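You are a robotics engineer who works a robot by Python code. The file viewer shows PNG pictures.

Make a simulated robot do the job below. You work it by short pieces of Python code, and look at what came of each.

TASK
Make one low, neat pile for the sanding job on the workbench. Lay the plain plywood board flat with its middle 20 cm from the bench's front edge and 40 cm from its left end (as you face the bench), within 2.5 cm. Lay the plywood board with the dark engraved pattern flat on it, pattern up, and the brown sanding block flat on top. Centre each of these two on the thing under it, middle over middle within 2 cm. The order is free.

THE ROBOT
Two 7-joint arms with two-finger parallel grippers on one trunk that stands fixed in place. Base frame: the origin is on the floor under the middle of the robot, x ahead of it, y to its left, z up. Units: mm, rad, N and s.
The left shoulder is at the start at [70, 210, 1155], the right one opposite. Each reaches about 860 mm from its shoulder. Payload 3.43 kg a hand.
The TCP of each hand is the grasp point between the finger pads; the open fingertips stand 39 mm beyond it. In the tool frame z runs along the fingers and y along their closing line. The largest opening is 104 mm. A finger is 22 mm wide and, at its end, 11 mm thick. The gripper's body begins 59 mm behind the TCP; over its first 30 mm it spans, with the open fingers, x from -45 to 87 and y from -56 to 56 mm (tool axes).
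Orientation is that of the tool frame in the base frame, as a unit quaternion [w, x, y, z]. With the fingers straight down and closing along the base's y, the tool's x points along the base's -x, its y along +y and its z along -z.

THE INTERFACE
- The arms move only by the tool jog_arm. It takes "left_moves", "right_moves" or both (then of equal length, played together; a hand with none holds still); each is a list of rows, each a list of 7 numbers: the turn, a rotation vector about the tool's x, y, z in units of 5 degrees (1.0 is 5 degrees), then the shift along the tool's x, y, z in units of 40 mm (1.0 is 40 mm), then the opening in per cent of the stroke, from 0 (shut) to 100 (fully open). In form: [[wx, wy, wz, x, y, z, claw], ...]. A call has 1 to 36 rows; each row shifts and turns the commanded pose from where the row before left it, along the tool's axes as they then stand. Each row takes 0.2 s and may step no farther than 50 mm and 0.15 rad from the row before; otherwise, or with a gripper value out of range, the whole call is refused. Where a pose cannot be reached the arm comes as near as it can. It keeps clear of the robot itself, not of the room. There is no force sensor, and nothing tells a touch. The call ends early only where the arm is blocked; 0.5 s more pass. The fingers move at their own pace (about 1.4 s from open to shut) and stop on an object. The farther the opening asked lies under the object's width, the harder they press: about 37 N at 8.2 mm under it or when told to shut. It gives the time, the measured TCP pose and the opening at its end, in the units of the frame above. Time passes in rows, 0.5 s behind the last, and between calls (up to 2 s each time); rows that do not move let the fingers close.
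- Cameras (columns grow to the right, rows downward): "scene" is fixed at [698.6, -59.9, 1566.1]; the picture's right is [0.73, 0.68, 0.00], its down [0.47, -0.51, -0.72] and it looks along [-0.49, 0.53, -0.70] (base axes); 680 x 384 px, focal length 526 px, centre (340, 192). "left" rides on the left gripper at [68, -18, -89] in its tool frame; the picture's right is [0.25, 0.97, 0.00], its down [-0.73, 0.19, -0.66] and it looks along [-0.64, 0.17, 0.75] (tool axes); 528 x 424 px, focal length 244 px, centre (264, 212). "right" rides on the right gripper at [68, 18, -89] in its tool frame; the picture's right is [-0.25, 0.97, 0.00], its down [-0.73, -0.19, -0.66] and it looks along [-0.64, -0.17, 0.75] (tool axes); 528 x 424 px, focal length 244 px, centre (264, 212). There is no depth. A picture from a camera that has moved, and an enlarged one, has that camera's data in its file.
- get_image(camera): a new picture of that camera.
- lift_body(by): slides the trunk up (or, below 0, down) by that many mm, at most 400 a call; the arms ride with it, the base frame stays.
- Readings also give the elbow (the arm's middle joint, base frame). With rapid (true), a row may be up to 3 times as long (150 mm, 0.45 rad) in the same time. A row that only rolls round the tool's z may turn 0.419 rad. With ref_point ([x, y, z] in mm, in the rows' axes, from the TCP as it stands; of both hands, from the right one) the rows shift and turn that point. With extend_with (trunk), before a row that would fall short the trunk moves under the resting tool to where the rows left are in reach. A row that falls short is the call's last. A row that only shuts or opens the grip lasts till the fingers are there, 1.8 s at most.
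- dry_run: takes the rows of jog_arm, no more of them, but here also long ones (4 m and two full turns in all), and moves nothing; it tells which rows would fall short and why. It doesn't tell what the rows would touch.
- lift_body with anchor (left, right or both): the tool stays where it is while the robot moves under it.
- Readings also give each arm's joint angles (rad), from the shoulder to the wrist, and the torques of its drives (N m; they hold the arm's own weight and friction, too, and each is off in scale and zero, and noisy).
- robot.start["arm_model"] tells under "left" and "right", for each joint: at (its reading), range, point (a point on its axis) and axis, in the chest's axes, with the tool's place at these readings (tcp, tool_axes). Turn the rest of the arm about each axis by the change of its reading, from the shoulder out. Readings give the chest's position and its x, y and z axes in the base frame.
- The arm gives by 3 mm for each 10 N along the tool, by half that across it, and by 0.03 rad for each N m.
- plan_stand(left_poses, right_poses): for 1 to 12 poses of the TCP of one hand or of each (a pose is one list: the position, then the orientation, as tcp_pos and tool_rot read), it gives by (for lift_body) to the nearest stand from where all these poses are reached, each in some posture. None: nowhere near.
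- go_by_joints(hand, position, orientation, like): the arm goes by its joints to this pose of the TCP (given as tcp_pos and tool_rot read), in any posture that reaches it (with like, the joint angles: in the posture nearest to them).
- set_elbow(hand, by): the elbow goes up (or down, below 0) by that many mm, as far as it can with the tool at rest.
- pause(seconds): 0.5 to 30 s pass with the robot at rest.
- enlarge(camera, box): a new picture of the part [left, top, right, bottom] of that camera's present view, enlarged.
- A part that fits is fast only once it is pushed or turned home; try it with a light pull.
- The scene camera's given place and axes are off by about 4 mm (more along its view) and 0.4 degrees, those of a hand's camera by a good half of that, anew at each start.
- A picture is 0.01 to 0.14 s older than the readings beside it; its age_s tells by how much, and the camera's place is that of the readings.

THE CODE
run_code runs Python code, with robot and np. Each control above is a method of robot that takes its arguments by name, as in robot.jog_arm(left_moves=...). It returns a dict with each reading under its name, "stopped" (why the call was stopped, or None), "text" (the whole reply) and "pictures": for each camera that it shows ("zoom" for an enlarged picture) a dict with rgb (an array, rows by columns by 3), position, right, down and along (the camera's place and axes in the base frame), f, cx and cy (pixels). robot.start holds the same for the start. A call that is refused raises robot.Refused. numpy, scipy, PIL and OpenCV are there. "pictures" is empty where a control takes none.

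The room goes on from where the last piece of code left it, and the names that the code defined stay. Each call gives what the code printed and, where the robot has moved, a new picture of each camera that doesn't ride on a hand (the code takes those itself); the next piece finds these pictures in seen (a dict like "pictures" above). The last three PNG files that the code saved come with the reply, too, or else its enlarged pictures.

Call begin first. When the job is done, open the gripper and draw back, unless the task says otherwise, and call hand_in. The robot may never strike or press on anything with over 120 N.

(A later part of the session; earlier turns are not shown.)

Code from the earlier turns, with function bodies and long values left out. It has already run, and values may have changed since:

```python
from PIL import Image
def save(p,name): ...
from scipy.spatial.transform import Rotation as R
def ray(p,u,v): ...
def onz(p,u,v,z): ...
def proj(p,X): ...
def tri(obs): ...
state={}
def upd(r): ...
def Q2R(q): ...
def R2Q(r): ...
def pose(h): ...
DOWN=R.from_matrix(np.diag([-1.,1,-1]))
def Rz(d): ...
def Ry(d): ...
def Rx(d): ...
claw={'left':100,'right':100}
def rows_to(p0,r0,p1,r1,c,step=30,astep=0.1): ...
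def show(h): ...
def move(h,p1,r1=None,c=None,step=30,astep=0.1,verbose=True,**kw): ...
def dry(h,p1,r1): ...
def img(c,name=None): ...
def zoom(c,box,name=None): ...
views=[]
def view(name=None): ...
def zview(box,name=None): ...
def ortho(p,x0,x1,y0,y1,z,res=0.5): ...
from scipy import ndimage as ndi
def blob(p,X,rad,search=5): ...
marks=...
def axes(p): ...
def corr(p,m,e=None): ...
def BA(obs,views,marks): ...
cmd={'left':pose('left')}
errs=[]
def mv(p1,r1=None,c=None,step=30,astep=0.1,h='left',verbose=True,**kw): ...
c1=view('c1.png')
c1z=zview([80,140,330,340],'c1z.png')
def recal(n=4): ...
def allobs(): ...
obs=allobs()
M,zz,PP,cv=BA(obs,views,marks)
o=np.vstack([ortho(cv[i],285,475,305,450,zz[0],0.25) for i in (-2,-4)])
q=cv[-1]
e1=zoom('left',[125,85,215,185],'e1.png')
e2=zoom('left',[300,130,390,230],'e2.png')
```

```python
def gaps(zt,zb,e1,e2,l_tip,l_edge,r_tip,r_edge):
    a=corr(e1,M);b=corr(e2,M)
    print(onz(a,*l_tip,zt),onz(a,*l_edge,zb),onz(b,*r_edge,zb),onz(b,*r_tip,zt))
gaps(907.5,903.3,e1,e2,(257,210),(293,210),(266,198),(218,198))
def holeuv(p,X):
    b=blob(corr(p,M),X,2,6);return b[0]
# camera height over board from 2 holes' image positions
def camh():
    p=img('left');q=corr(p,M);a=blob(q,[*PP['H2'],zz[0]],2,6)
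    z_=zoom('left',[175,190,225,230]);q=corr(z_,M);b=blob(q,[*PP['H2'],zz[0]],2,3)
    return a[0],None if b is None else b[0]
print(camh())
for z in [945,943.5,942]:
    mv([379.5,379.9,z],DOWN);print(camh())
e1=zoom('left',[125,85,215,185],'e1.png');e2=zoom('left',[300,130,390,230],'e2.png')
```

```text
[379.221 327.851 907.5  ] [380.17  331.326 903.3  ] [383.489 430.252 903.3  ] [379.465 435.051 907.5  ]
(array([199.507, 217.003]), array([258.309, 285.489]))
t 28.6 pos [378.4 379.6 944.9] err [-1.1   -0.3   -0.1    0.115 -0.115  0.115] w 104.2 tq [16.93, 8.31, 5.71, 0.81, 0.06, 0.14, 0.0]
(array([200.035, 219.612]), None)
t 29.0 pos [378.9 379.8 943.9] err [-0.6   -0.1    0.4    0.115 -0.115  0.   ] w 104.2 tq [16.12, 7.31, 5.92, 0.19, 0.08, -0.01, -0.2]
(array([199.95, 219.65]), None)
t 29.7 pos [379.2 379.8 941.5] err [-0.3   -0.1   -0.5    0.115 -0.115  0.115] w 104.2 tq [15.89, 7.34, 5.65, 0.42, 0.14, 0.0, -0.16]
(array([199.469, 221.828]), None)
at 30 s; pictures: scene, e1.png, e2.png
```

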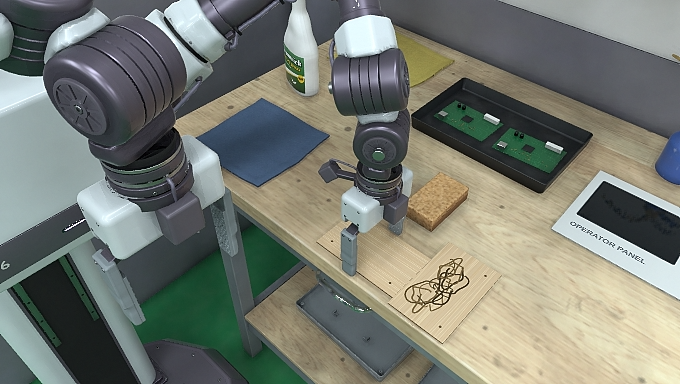

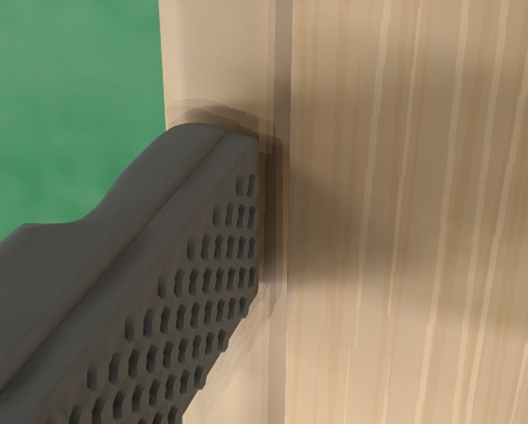

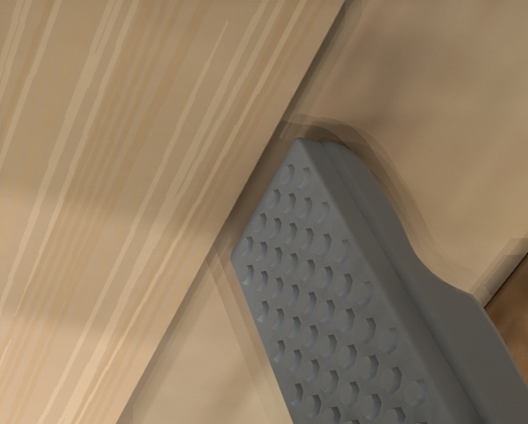

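```python
def dark(p):
    g=ndi.gaussian_filter(p['rgb'].astype(float).mean(-1),2)
    i,j=np.unravel_index(g.argmin(),g.shape);w=np.clip((np.median(g)+g.min())/2-g,0,None)
    yy,xx=np.mgrid[:g.shape[0],:g.shape[1]];w*=np.hypot(xx-j,yy-i)<25
    return np.array([(w*xx).sum(),(w*yy).sum()])/w.sum()
def camh():
    return dark(zoom('left',[185,208,215,232]))
print(camh())
for z in [941,940,939,938]:
    mv([379.5,380.2,z],DOWN);print(camh())
e1=zoom('left',[125,85,215,185],'e1.png');e2=zoom('left',[300,130,390,230],'e2.png')
```

```text
[270.462 253.626]
t 30.2 pos [378.8 380.  941.1] err [-0.7   -0.2    0.1    0.115 -0.115  0.115] w 104.2 tq [16.19, 7.05, 5.79, 0.53, 0.11, -0.01, -0.03]
[280.789 270.723]
t 30.5 pos [379.  380.1 941.1] err [-0.5   -0.1    1.1    0.115 -0.115  0.   ] w 104.2 tq [16.11, 7.49, 5.13, 0.33, 0.03, 0.21, -0.12]
[267.861 254.625]
t 31.0 pos [378.4 379.9 939.4] err [-1.1   -0.3    0.4    0.115 -0.115  0.115] w 104.2 tq [15.17, 7.1, 5.16, 0.27, 0.2, -0.06, -0.18]
[226.262 278.259]
t 31.4 pos [378.4 379.8 939.4] err [-1.1   -0.4    1.4    0.115 -0.115  0.115] w 103.6 tq [14.37, 7.13, 4.53, 1.23, 0.13, 0.13, 0.02]
[247.433 253.197]
at 31 s; pictures: scene, e1.png, e2.png
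```

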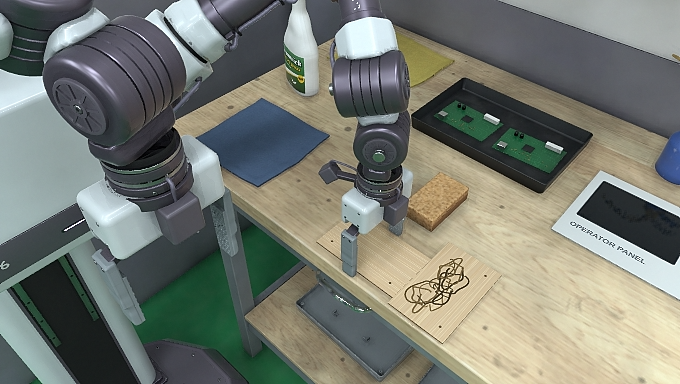

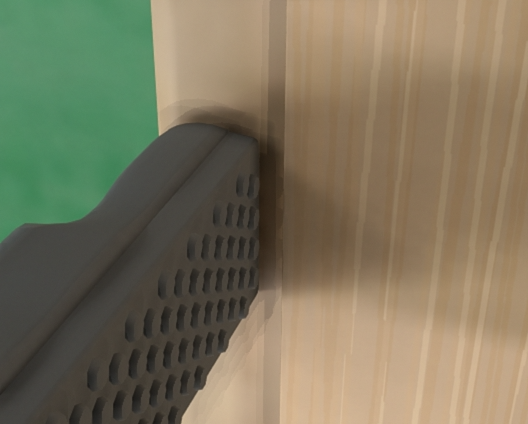

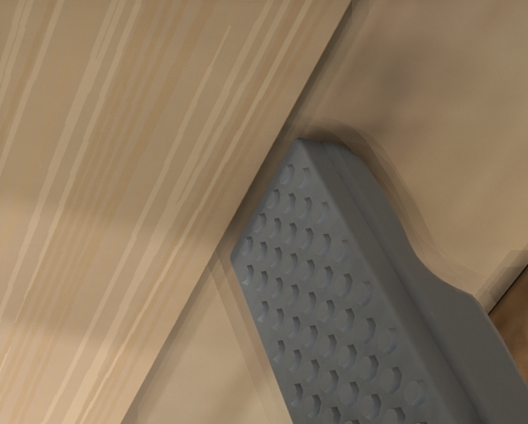

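```python
def grip(c,n=3,h='left'):
    claw[h]=c
    upd(robot.jog_arm(**{h+'_moves':[[0,0,0,0,0,0,c]]*n}));print('w',state[h+'_gripper_width'],state[h+'_tcp_pos'],state['stopped'],state[h+'_joint torques'])
mv([379.5,380.2,939.3],DOWN)
grip(87)
img('left','e0.png')
mv([378,380.2,945],DOWN,step=2)
mv([375,380.2,962],DOWN,step=6)
img('left','e1.png');zoom('scene',[290,160,530,360],'z.png');
```

```text
t 31.7 pos [378.3 379.8 939.3] err [-1.2   -0.4    0.     0.115 -0.115  0.115] w 103.6 tq [16.33, 7.27, 4.9, 1.34, 0.02, 0.55, 0.08]
w 97.8 [379.3, 380.0, 939.4] None [17.14, 7.8, 5.9, 0.79, 0.0, 0.16, -0.08]
t 34.0 pos [378.4 380.2 946.2] err [ 0.4    0.     1.2   -0.115  0.115  0.115] w 97.8 tq [16.93, 8.03, 5.38, 0.2, -0.04, 0.3, -0.13]
t 35.0 pos [373.2 380.6 961.7] err [-1.8    0.4   -0.3   -0.115  0.115  0.   ] w 97.8 tq [15.7, 8.26, 6.18, 0.32, 0.12, 0.2, -0.09]
at 35 s; pictures: scene, e0.png, e1.png, z.png
```

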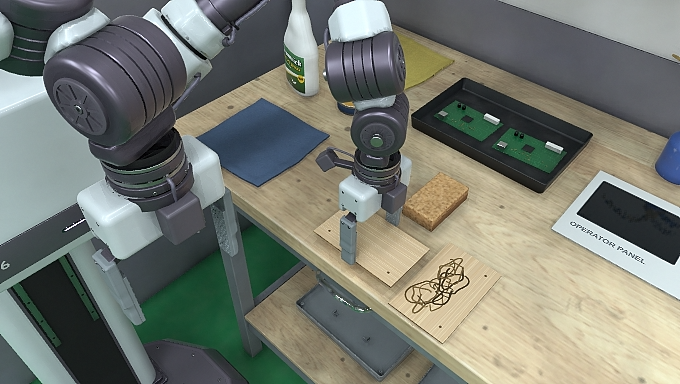

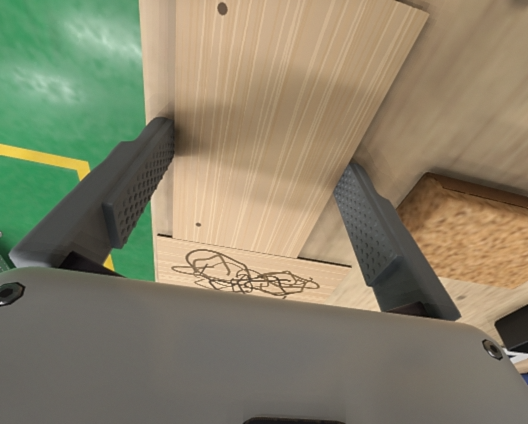

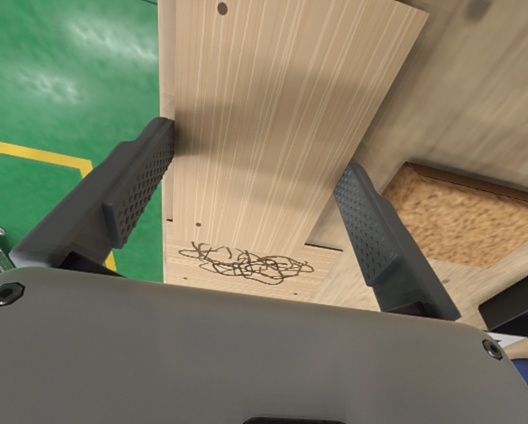

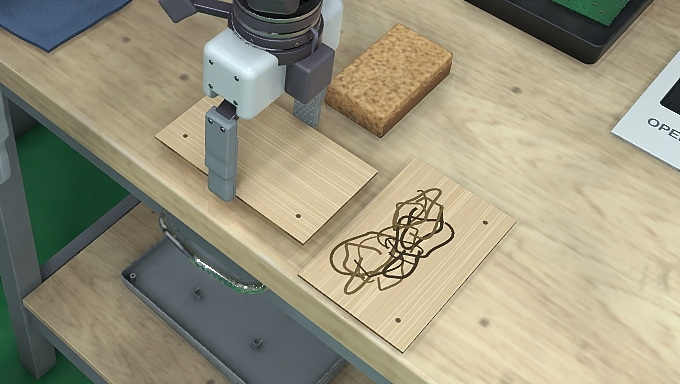

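```python
dry('left',[254,515,940],DOWN)
mv([254,385,962],DOWN,step=15)
mv([254,515,962],DOWN,step=15)
mv([254,515,945],DOWN,step=6)
img('left','e1.png');print(state['left_joint angles'],state['left_elbow'])
```

```text
every row is in reach
t 37.5 pos [273.8 383.1 961.8] err [19.8   -1.9   -0.2   -0.344 -0.115  0.   ] w 97.8 tq [10.84, 7.65, 2.74, 0.93, 0.09, 0.05, -0.01]
t 39.7 pos [273.6 513.6 961.1] err [19.6   -1.4   -0.9   -0.344 -0.115 -0.115] w 97.8 tq [7.83, 12.22, 5.0, -0.04, -0.06, 0.02, -0.01]
t 40.7 pos [273.1 513.2 944.2] err [19.1   -1.8   -0.8   -0.344  0.    -0.115] w 97.8 tq [8.9, 12.2, 4.8, 0.5, 0.11, 0.07, 0.02]
[0.03, 2.244, -0.606, 2.155, -0.754, 0.293, 2.054] [91.5, 497.0, 1363.3]
at 41 s; pictures: scene, e1.png
```

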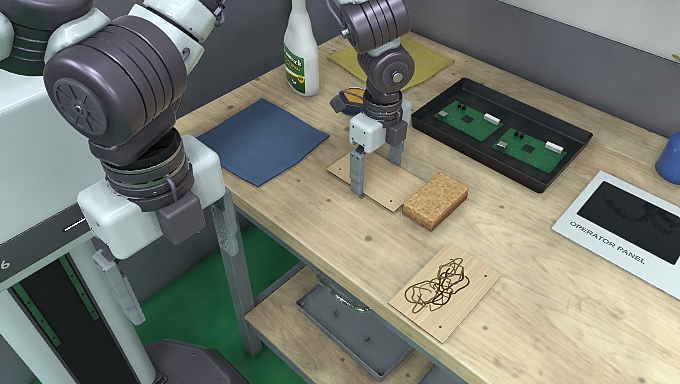

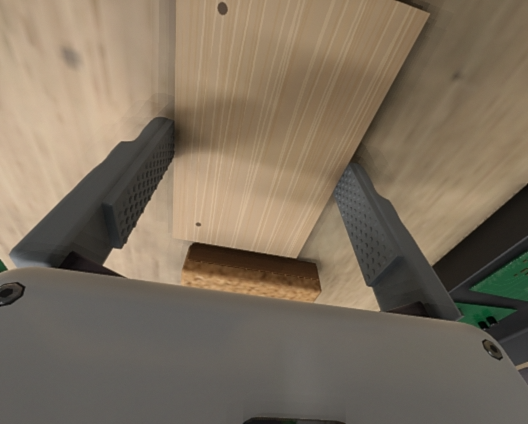

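```python
e=np.mean(errs[-3:],0);cmd['left']=(cmd['left'][0]+e[:3],cmd['left'][1]);errs.clear()
_mv=mv
def mv(p1,r1=None,**kw):
    res=_mv(p1,r1,**kw)
    p,r=pose('left')
    if res['stopped'] or np.linalg.norm(p-cmd['left'][0])>5 or (r*cmd['left'][1].inv()).magnitude()>0.03:
        print(res['text']);cmd['left']=pose('left');errs.clear();raise RuntimeError('short')
    return res
mv([254.5,515,945],DOWN,step=8)
img('left','e1.png');zoom('scene',[300,120,500,240],'z.png');
```

```text
t 41.8 pos [254.5 515.7 945.2] err [ 0.     0.7    0.2   -0.344 -0.115 -0.115] w 97.8 tq [6.07, 11.49, 4.87, -0.24, -0.08, 0.26, -0.14]
at 42 s; pictures: scene, e1.png, z.png
```

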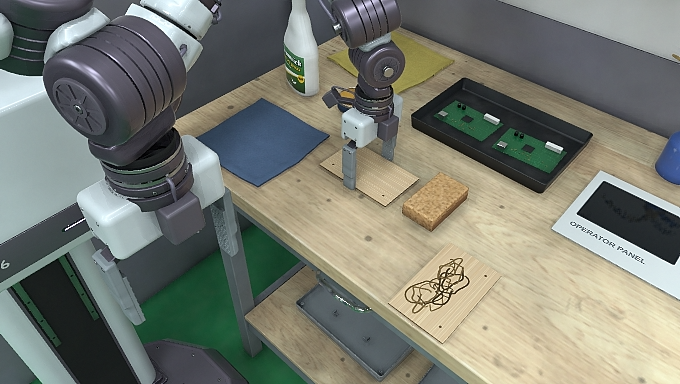

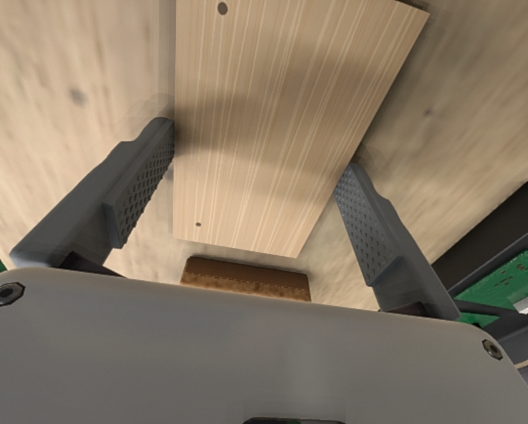

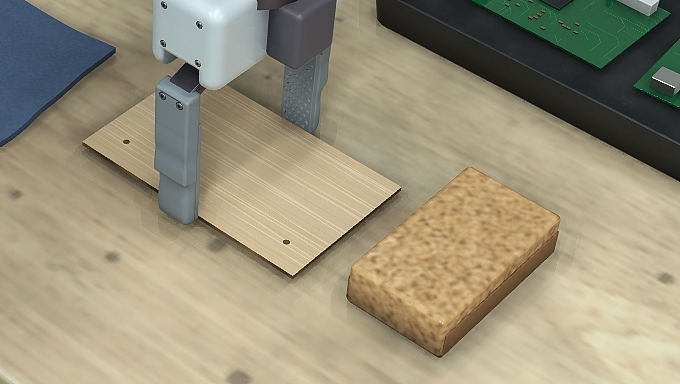

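```python
mv([254.5,515,941],DOWN,step=2)
mv([254.5,515,939.6],DOWN,step=2)
grip(100)
mv([254.5,515,960],DOWN,step=5)
mv([254.5,515,1040],DOWN)
f1=view('f1.png')
Image.fromarray(ortho(corr(f1,M),150,450,420,620,903.3,0.4)).save('o.png')
dry('left',[508,397,1000],Rz(-90)*DOWN)
```

```text
t 42.6 pos [254.7 514.7 939.5] err [ 0.2   -0.3   -1.5   -0.344  0.    -0.115] w 97.8 tq [7.18, 12.08, 5.02, 0.23, 0.02, 0.05, -0.08]
t 43.1 pos [254.6 515.4 938.9] err [ 0.1    0.4   -0.7   -0.344  0.    -0.229] w 97.8 tq [6.75, 11.94, 5.13, 0.62, -0.04, -0.03, -0.12]
w 103.6 [254.9, 514.5, 938.8] None [6.63, 10.83, 4.7, 0.31, 0.03, -0.09, -0.09]
t 45.6 pos [254.9 514.8 959.4] err [ 0.4   -0.2   -0.6   -0.458  0.    -0.115] w 103.9 tq [6.31, 11.2, 5.13, -0.05, -0.11, 0.25, -0.18]
t 46.7 pos [ 254.8  516.4 1038.7] err [ 0.3    1.4   -1.3   -0.458  0.    -0.115] w 103.9 tq [5.12, 10.85, 5.73, -0.8, 0.0, 0.24, 0.01]
every row is in reach
at 47 s; pictures: scene, f1.png, o.png
```

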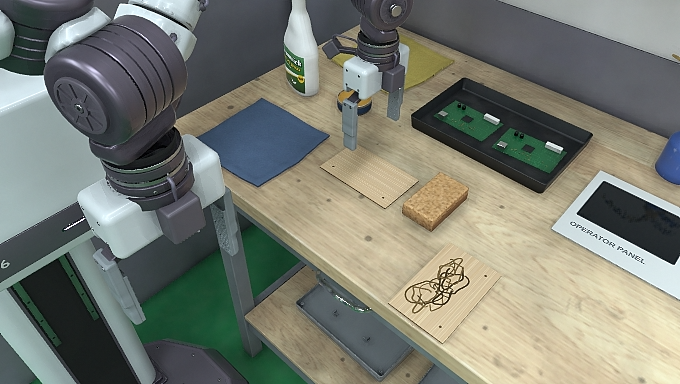

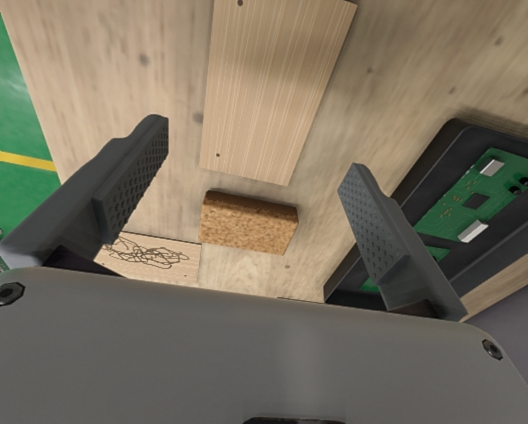

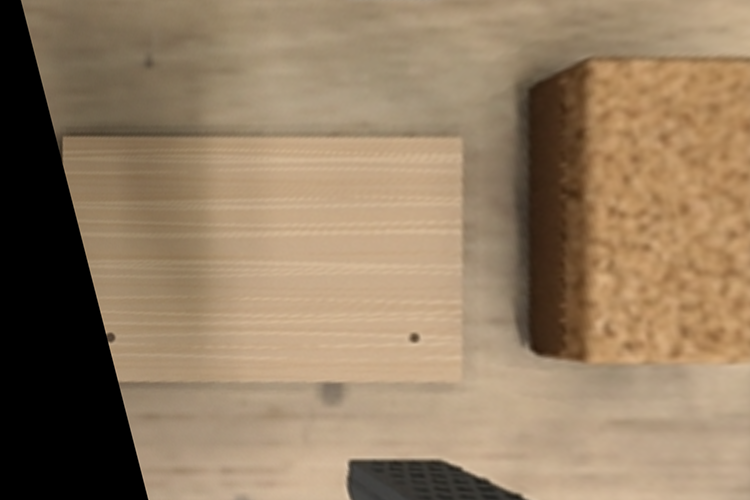

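```python
recal(4)
mv([420,430,1040],Rz(-60)*DOWN,astep=0.14)
mv([508,398,1010],Rz(-90)*DOWN)
g1=view('g1.png')
mv([508,398,965],Rz(-90)*DOWN)
g2=view('g2.png')
Image.fromarray(np.hstack([ortho(corr(g,M),440,580,300,500,903.3,0.25) for g in (g1,g2)])).save('o.png')
print(state['left_joint angles'],state['left_elbow'])
```

```text
recal [ 0.25   0.325 -1.025 -0.401  0.    -0.143]
t 49.1 pos [ 420.   429.9 1040.6] err [ 0.    -0.1    0.6    0.313  0.084  0.254] w 103.9 tq [16.15, 8.25, 5.86, -0.6, 0.11, 0.18, -0.08]
t 50.7 pos [ 510.9  398.6 1010.4] err [2.9   0.6   0.4   0.    0.    0.324] w 103.9 tq [24.06, 5.55, 5.71, -0.84, 0.08, -0.08, -0.02]
t 51.6 pos [509.4 400.8 965.9] err [ 1.4    2.8    0.9    0.081 -0.081  0.486] w 103.9 tq [24.15, 5.45, 6.13, 0.07, -0.03, 0.01, -0.02]
[-0.798, 2.41, 0.454, 1.651, -0.991, 0.499, 0.761] [286.3, 438.5, 1327.0]
at 52 s; pictures: scene, g1.png, g2.png, o.png
```

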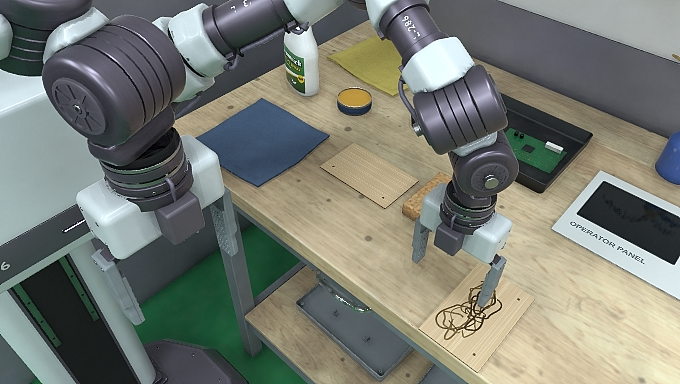

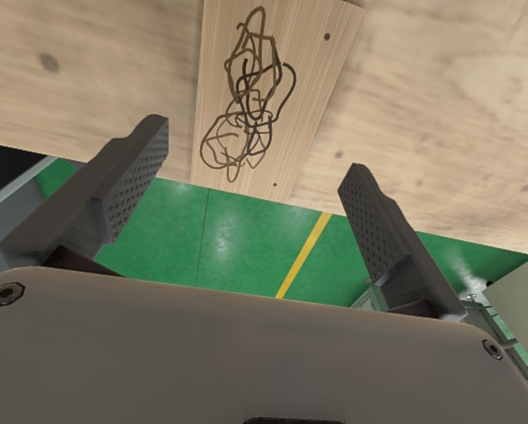

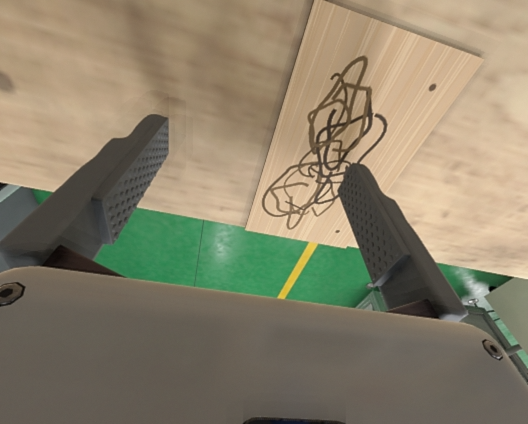

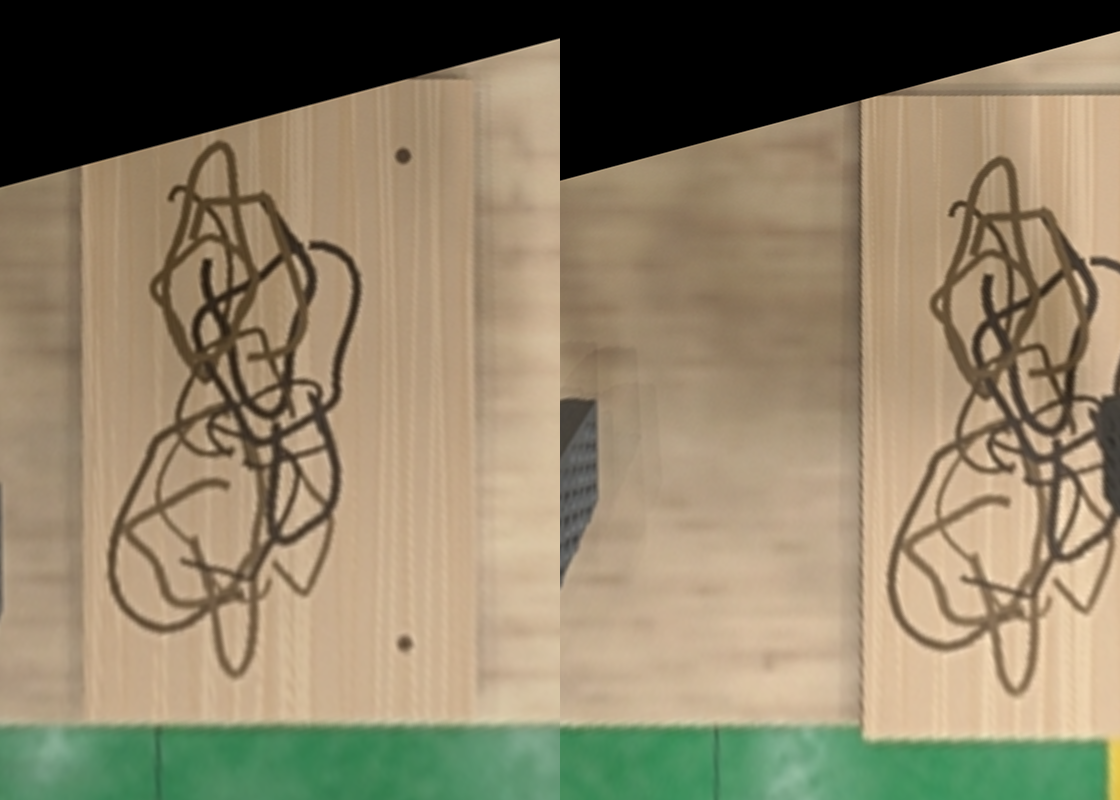

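```python
s1=img('scene')
mv([545,398,1020],Rz(-90)*DOWN)
g3=view();upd(robot.pause(seconds=3));g4=view('g4.png')
Image.fromarray(np.hstack([ortho(corr(g,M),490,640,290,500,903.3,0.3) for g in (g3,g4)])).save('o.png')
zoom('scene',[370,200,600,384],'z.png');
```

```text
t 52.9 pos [ 547.3  400.7 1019.4] err [ 2.3    2.7   -0.6    0.     0.     0.486] w 103.9 tq [25.42, 5.88, 4.87, -1.08, 0.08, 0.06, 0.0]
at 56 s; pictures: scene, g4.png, o.png, z.png
```

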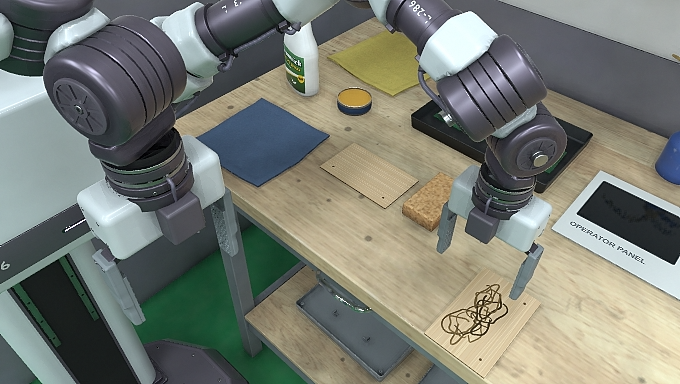

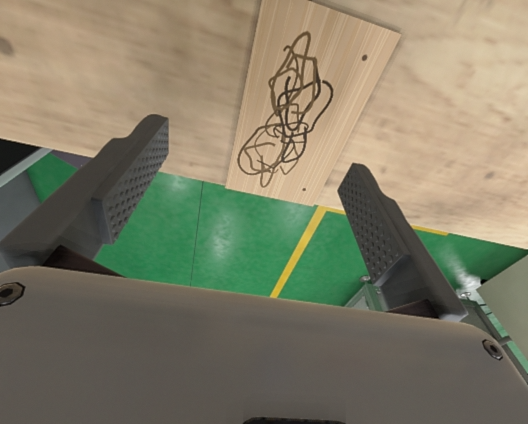

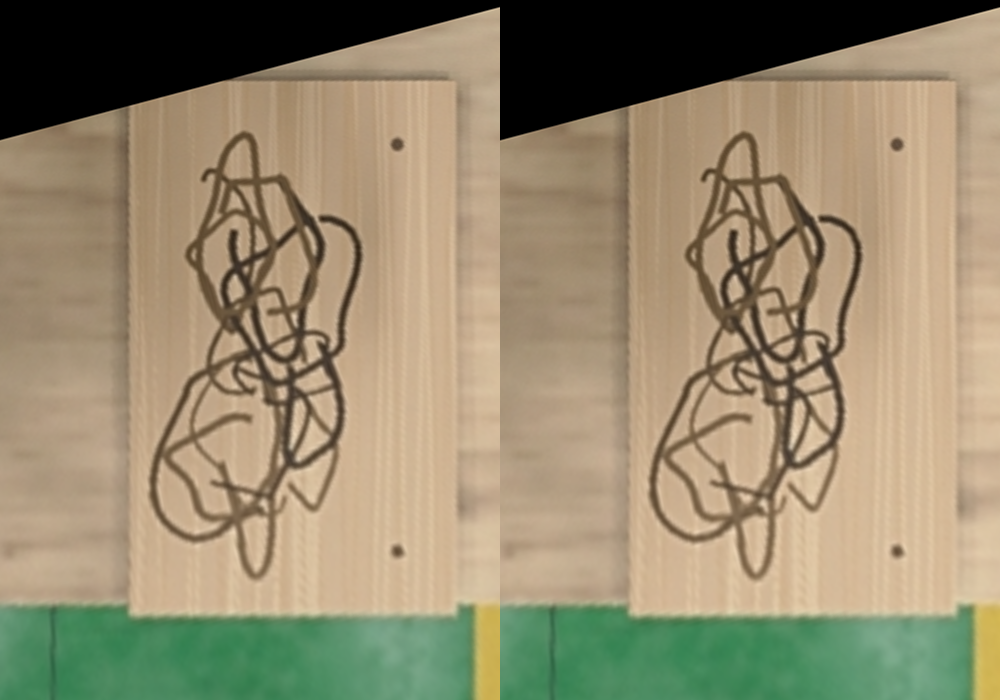

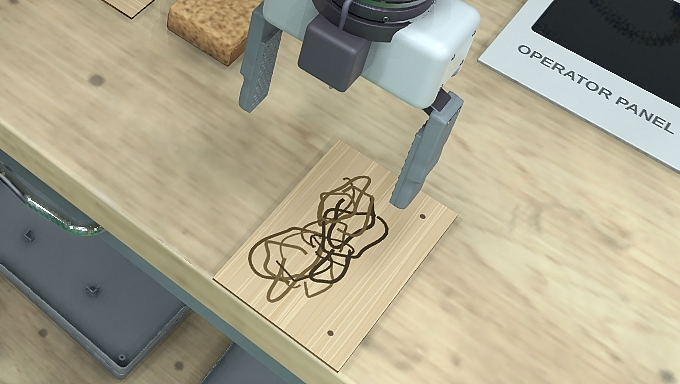

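```python
recal(3)
RG=Rz(-90)*DOWN
dry('left',[578,395.5,938],RG)
mv([578,395.5,990],RG)
mv([578,395.5,962],RG)
g5=view('g5.png')
Image.fromarray(ortho(corr(g5,M),505,655,300,490,903.3,0.25)).save('o.png')
print(state['left_joint angles'],state['left_elbow'])
```

```text
recal [ 2.2    2.033  0.233  0.027 -0.027  0.432]
every row is in reach
t 56.8 pos [577.2 396.8 989.5] err [-0.8    1.3   -0.5   -0.     0.162 -0.162] w 103.9 tq [28.09, 4.28, 5.25, -0.7, 0.1, 0.01, -0.01]
t 57.5 pos [577.6 395.3 963.1] err [-0.4 -0.2  1.1  0.   0.  -0. ] w 103.9 tq [28.38, 3.62, 5.07, -0.4, -0.09, -0.03, -0.03]
[-0.995, 2.536, 0.572, 1.297, -1.063, 0.611, 0.613] [336.1, 397.9, 1295.1]
at 58 s; pictures: scene, g5.png, o.png
```

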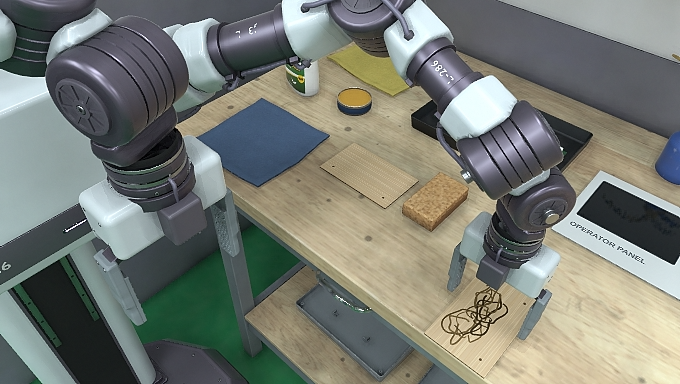

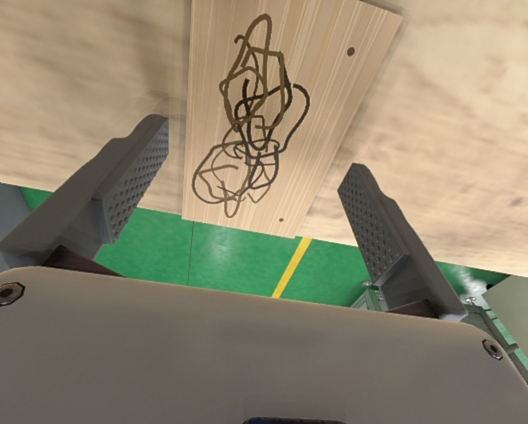

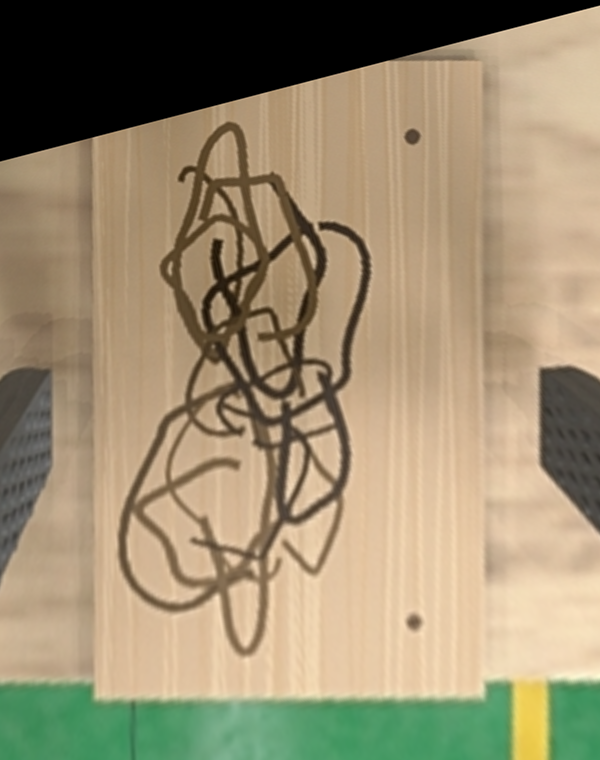

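```python
mv([577.3,395.1,945],RG,step=6)
e1=zoom('left',[125,85,215,185],'e1.png');e2=zoom('left',[300,130,390,230],'e2.png');img('left','e0.png');
```

```text
t 58.5 pos [577.3 395.  945.6] err [ 0.    -0.1    0.6    0.     0.    -0.162] w 103.9 tq [28.09, 3.39, 5.52, -0.46, 0.1, -0.03, -0.02]
at 59 s; pictures: scene, e1.png, e2.png, e0.png
```

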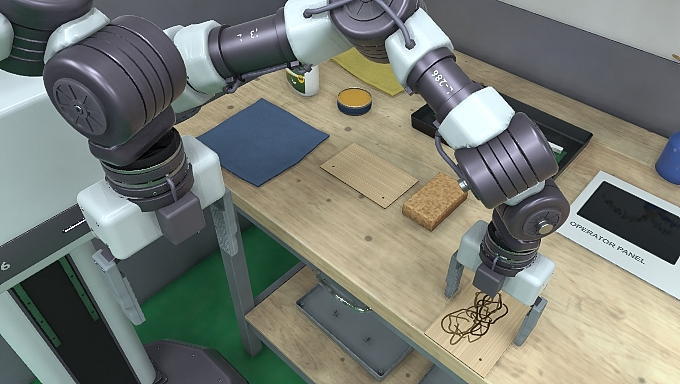

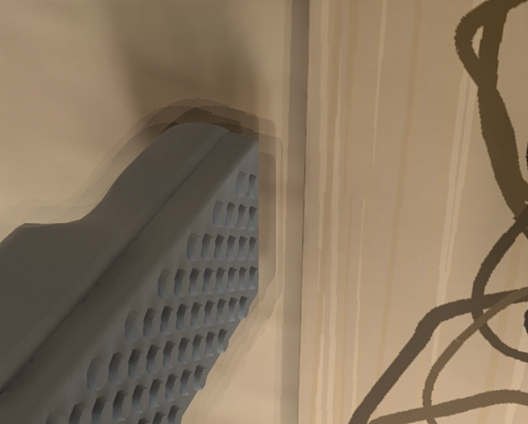

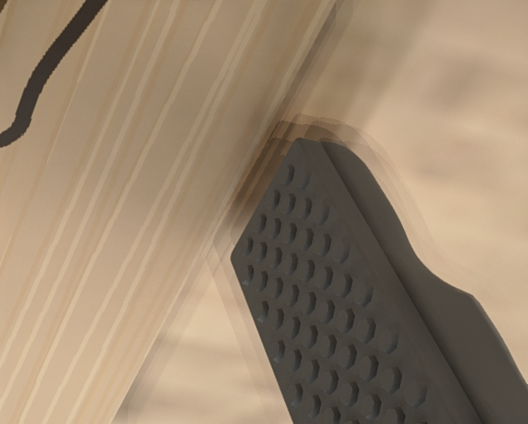

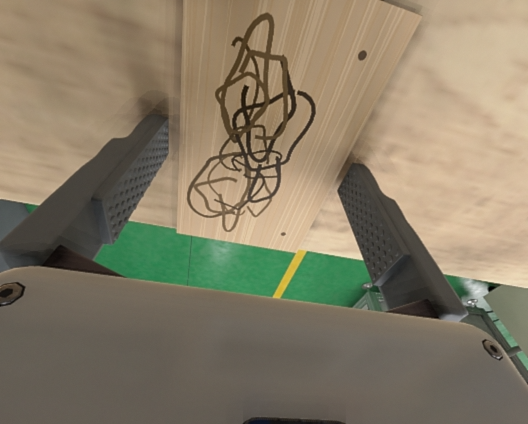

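```python
mv([578.5,395.1,943],RG,step=2)
for z in [941,940,939,938.2]:
    mv([578.5,395.1,z],RG)
e1=zoom('left',[125,85,215,185],'e1.png');e2=zoom('left',[300,130,390,230],'e2.png');img('left','e0.png');
```

```text
t 59.3 pos [576.5 395.8 942.6] err [-2.     0.7   -0.4    0.     0.    -0.162] w 103.9 tq [27.71, 4.08, 5.09, -0.75, 0.1, -0.06, -0.03]
t 59.9 pos [576.3 395.8 941.8] err [-2.2    0.7    0.8    0.     0.    -0.162] w 103.9 tq [28.43, 3.78, 4.94, -0.54, 0.06, 0.06, -0.02]
t 60.3 pos [577.3 395.3 940.4] err [-1.2  0.2  0.4  0.   0.  -0. ] w 103.9 tq [28.37, 3.86, 5.61, -0.85, 0.08, 0.14, -0.11]
t 60.6 pos [578.  394.8 939.1] err [-0.5   -0.3    0.1    0.     0.    -0.162] w 103.9 tq [26.79, 4.18, 4.74, -0.9, 0.02, 0.28, -0.14]
t 61.0 pos [577.9 394.8 939.1] err [-0.6   -0.3    0.9    0.     0.    -0.162] w 103.6 tq [26.53, 3.88, 5.19, -0.47, 0.06, 0.34, 0.03]
at 61 s; pictures: scene, e1.png, e2.png, e0.png
```

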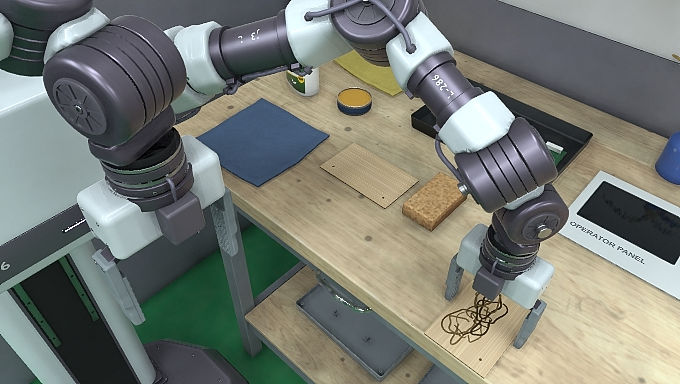

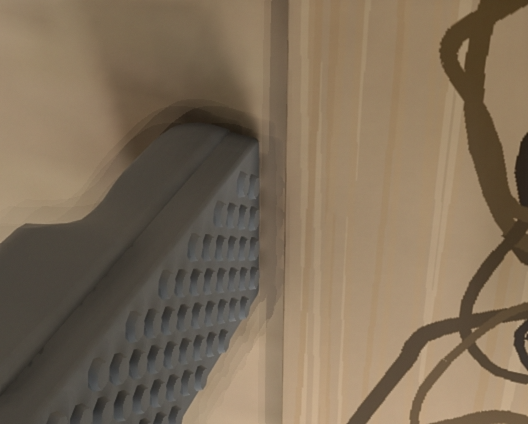

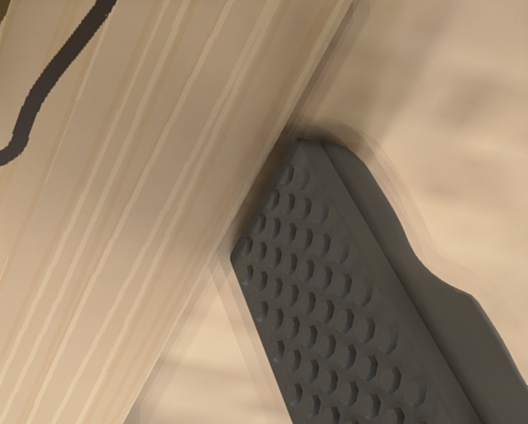

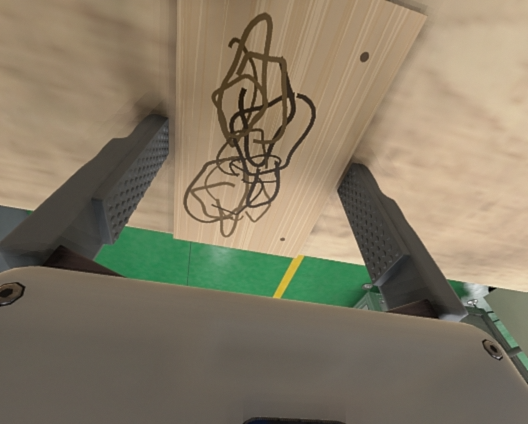

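```python
mv([578.5,395.1,939.0],RG)
grip(87)
mv([578,395.1,946],RG,step=2)
mv([570,400,965],RG,step=6)
img('left','e1.png');zoom('scene',[370,200,600,384],'z.png')
def drypath(way):
    p0,r0=cmd['left'];rows=[]
    for p,r in way:
        rows+=rows_to(p0,r0,p,r,claw['left'],30,0.1);p0,r0=np.array(p,float),r
    print(len(rows),robot.dry_run(left_moves=rows)['text'])
drypath([([520,430,995],RG),([400,470,995],Rz(-45)*DOWN),([255,516,995],DOWN),([255,516,942],DOWN)])
```

```text
t 61.3 pos [577.9 394.8 939.1] err [-0.6   -0.3    0.1    0.     0.    -0.162] w 103.6 tq [26.17, 4.05, 4.71, -0.12, 0.04, 0.39, -0.03]
w 97.9 [576.3, 395.0, 939.2] None [27.31, 3.82, 5.12, -0.97, -0.12, 0.19, -0.16]
t 63.7 pos [575.6 395.9 946.9] err [-2.4    0.8    0.9    0.081  0.081 -0.162] w 97.9 tq [29.01, 3.72, 5.16, -0.32, 0.02, 0.12, -0.14]
t 64.8 pos [568.8 399.9 965.4] err [-1.2   -0.1    0.4    0.162  0.    -0.081] w 97.9 tq [27.02, 4.98, 5.32, -1.08, -0.05, 0.2, -0.11]
21 every row is in reach
at 65 s; pictures: scene, e1.png, z.png
```

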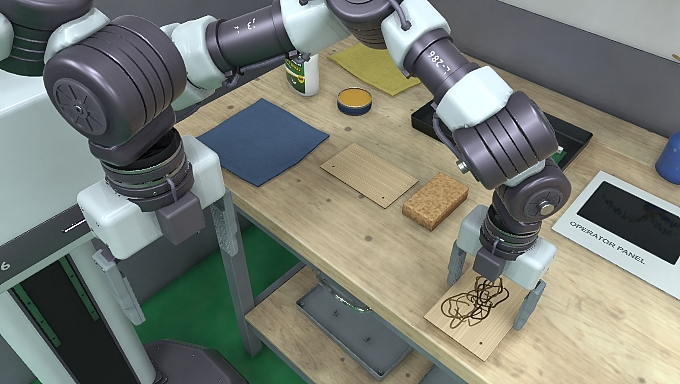

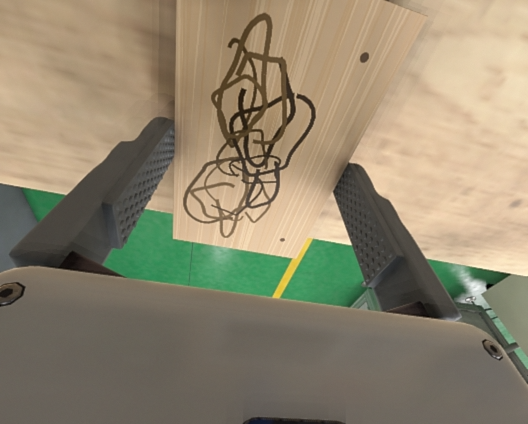

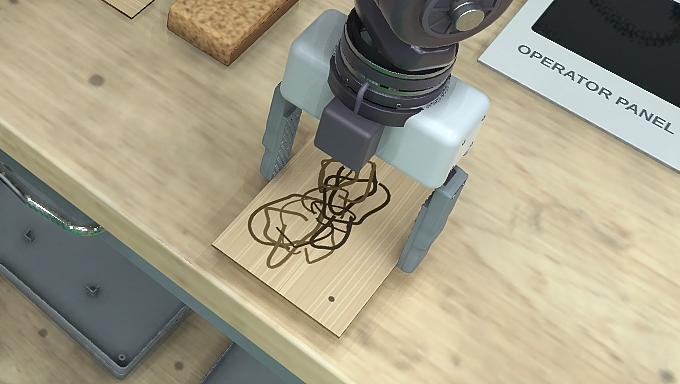

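```python
mv([520,430,995],RG,step=15)
mv([400,470,995],Rz(-45)*DOWN,step=15,astep=0.08)
h0=img('left','h0.png')
mv([255,516,995],DOWN,step=15,astep=0.08)
img('left','e1.png');zoom('scene',[300,120,500,240],'z.png');
```

```text
t 66.4 pos [518.4 430.7 995.4] err [-1.6    0.7    0.4    0.162  0.    -0.081] w 97.9 tq [23.44, 6.54, 6.43, -0.29, 0.03, 0.18, -0.04]
t 68.8 pos [397.9 469.9 994.1] err [-2.1   -0.1   -0.9    0.106 -0.044 -0.284] w 97.9 tq [15.45, 10.29, 7.04, 0.08, -0.09, 0.24, -0.06]
t 71.5 pos [253.4 516.7 995.1] err [-1.6    0.7    0.1   -0.115  0.115 -0.344] w 97.9 tq [5.22, 10.21, 6.95, 0.17, -0.11, 0.25, -0.22]
at 72 s; pictures: scene, h0.png, e1.png, z.png
```

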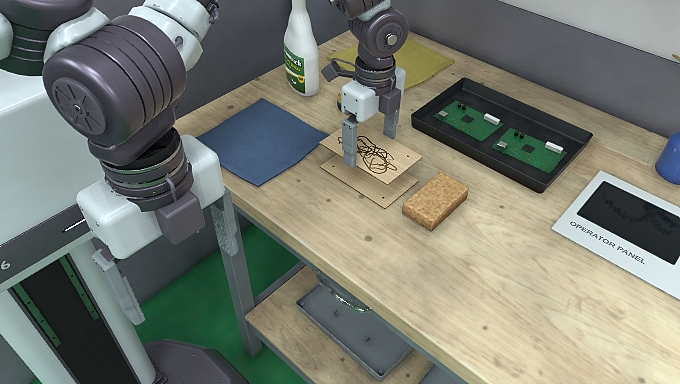

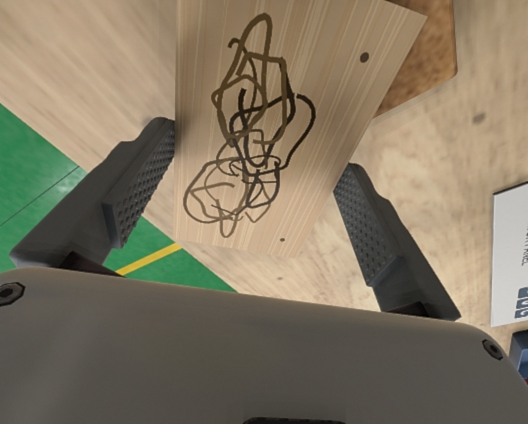

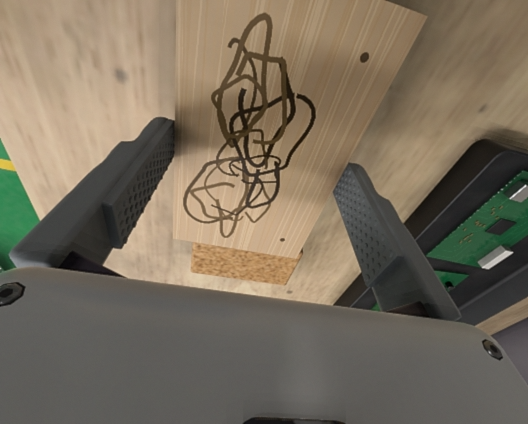

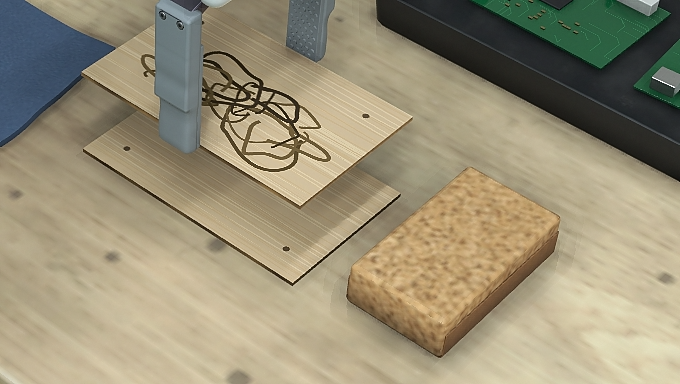

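```python
recal(3)
mv([255,515.2,955],DOWN,step=10)
mv([255,515.2,946.5],DOWN,step=4)
img('left','e1.png');zoom('scene',[310,135,430,215],'z.png');
```

```text
recal [-1.767  0.433 -0.133  0.051  0.024 -0.236]
t 72.9 pos [255.1 515.5 955.7] err [ 0.1    0.3    0.7    0.229 -0.229  0.229] w 97.9 tq [6.52, 12.1, 6.6, 0.3, 0.11, -0.04, -0.03]
t 73.8 pos [254.6 514.5 947.2] err [-0.4   -0.7    0.7    0.229 -0.229  0.229] w 97.9 tq [6.53, 11.66, 6.97, 0.92, 0.1, 0.05, -0.04]
at 74 s; pictures: scene, e1.png, z.png
```

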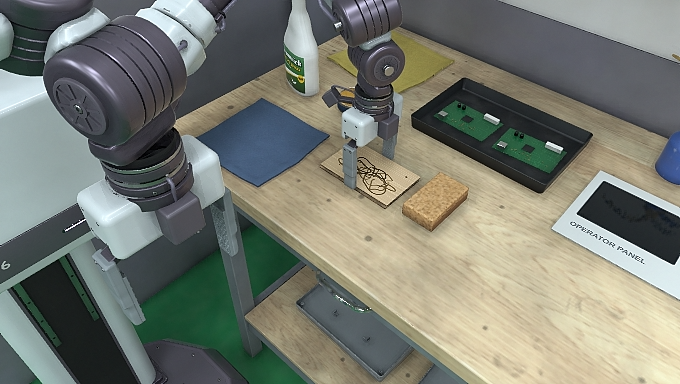

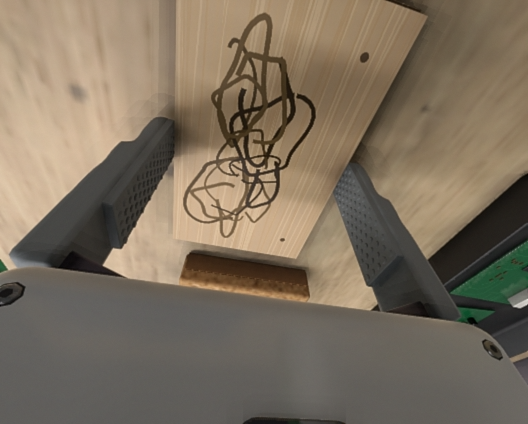

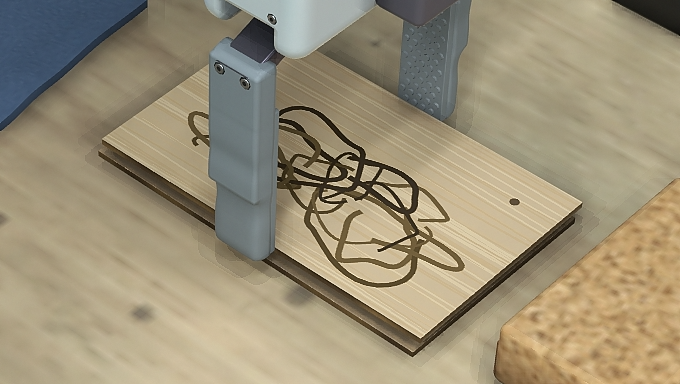

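```python
mv([254.5,513.4,945],DOWN,step=2)
mv([254.5,513.4,942.2],DOWN,step=1.5)
zoom('scene',[310,135,430,215],'z.png')
grip(100)
mv([254.5,513.4,962],DOWN,step=5)
mv([254.5,513.4,1030],DOWN)
f2=view()
Image.fromarray(ortho(corr(f2,M),150,450,420,620,906.3,0.4)).save('o.png')
zoom('scene',[300,120,500,240],'z2.png');
```

```text
t 74.5 pos [255.9 513.4 944.9] err [ 1.4    0.    -0.1    0.229 -0.229  0.229] w 97.9 tq [5.14, 11.3, 7.14, 0.61, -0.08, -0.02, 0.0]
t 75.3 pos [253.9 514.8 943.2] err [-0.6    1.4    1.     0.229 -0.229  0.229] w 97.9 tq [5.34, 11.24, 6.73, 0.7, -0.12, 0.0, 0.0]
w 104.0 [253.9, 514.8, 943.3] None [6.02, 11.2, 6.55, 0.37, 0.02, 0.14, -0.04]
t 77.5 pos [254.1 515.  962.7] err [-0.4    1.6    0.7    0.229 -0.229  0.229] w 104.0 tq [6.48, 11.59, 6.3, 0.39, 0.01, 0.13, -0.2]
t 78.6 pos [ 254.2  512.7 1030.3] err [-0.3   -0.7    0.3    0.229 -0.229  0.115] w 104.0 tq [5.07, 10.34, 6.33, -0.3, 0.03, 0.05, -0.14]
at 79 s; pictures: scene, z.png, o.png, z2.png
```

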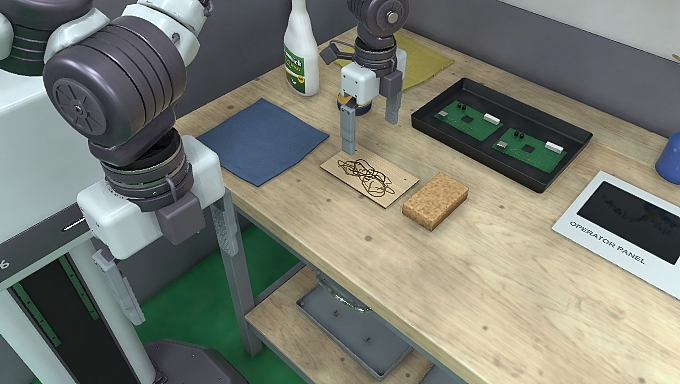

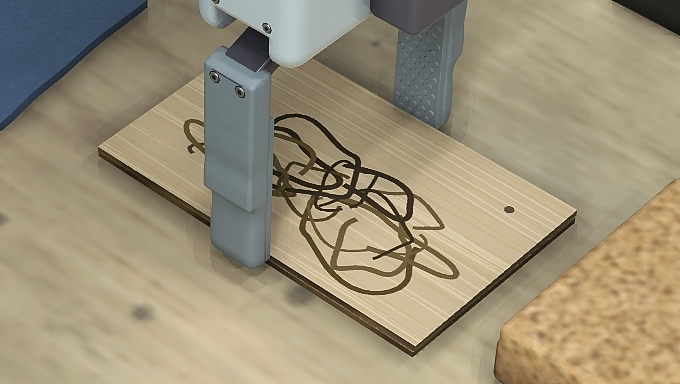

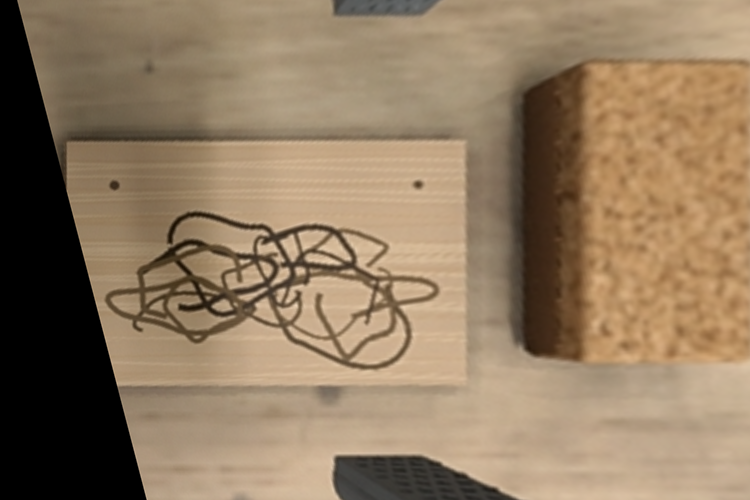

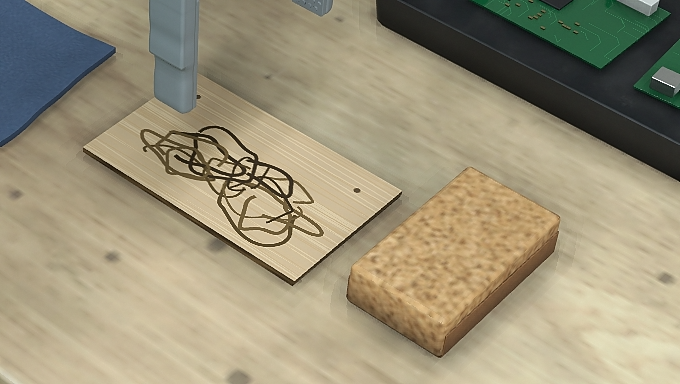

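```python
drypath([([392,529,1040],RG),([392,529,950],RG),([392,529,990],RG),([255,515,990],DOWN),([255,515,955],DOWN)])
mv([392,510,1050],RG,astep=0.14)
k1=view('k1.png')
mv([392,529,1000],RG)
k2=view('k2.png')
Image.fromarray(np.hstack([ortho(corr(g,M),330,450,450,610,928,0.25) for g in (k1,k2)])).save('o.png')
```

```text
Traceback (most recent call last):
  File "code30", line 2, in <module>
    drypath([([392,529,1040],RG),([392,529,950],RG),([392,529,990],RG),([255,515,990],DOWN),([255,515,955],DOWN)])
    ~~~~~~~^^^^^^^^^^^^^^^^^^^^^^^^^^^^^^^^^^^^^^^^^^^^^^^^^^^^^^^^^^^^^^^^^^^^^^^^^^^^^^^^^^^^^^^^^^^^^^^^^^^^^^^
  File "code26", line 11, in drypath
    print(len(rows),robot.dry_run(left_moves=rows)['text'])
                    ~~~~~~~~~~~~~^^^^^^^^^^^^^^^^^
Refused: the rows must be a list of 1 to 36 entries
at 79 s; pictures: none, as the robot has not moved
```

```python
drypath([([392,529,1040],RG),([392,529,950],RG)])
mv([392,510,1050],RG,astep=0.14)
k1=view('k1.png')
mv([392,529,1000],RG)
k2=view('k2.png')
Image.fromarray(np.hstack([ortho(corr(g,M),330,450,450,610,928,0.25) for g in (k1,k2)])).save('o.png')
```

```text
19 every row is in reach
t 81.4 pos [ 393.   511.7 1051.4] err [ 1.     1.7    1.4    0.081  0.243 -0.   ] w 104.0 tq [16.05, 10.15, 5.2, -1.06, 0.05, -0.02, -0.04]
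t 82.4 pos [ 392.8  528.8 1002.5] err [ 0.8   -0.2    2.5   -0.     0.162  0.243] w 104.0 tq [16.57, 11.7, 5.28, -0.34, -0.12, -0.01, 0.01]
at 82 s; pictures: scene, k1.png, k2.png, o.png
```

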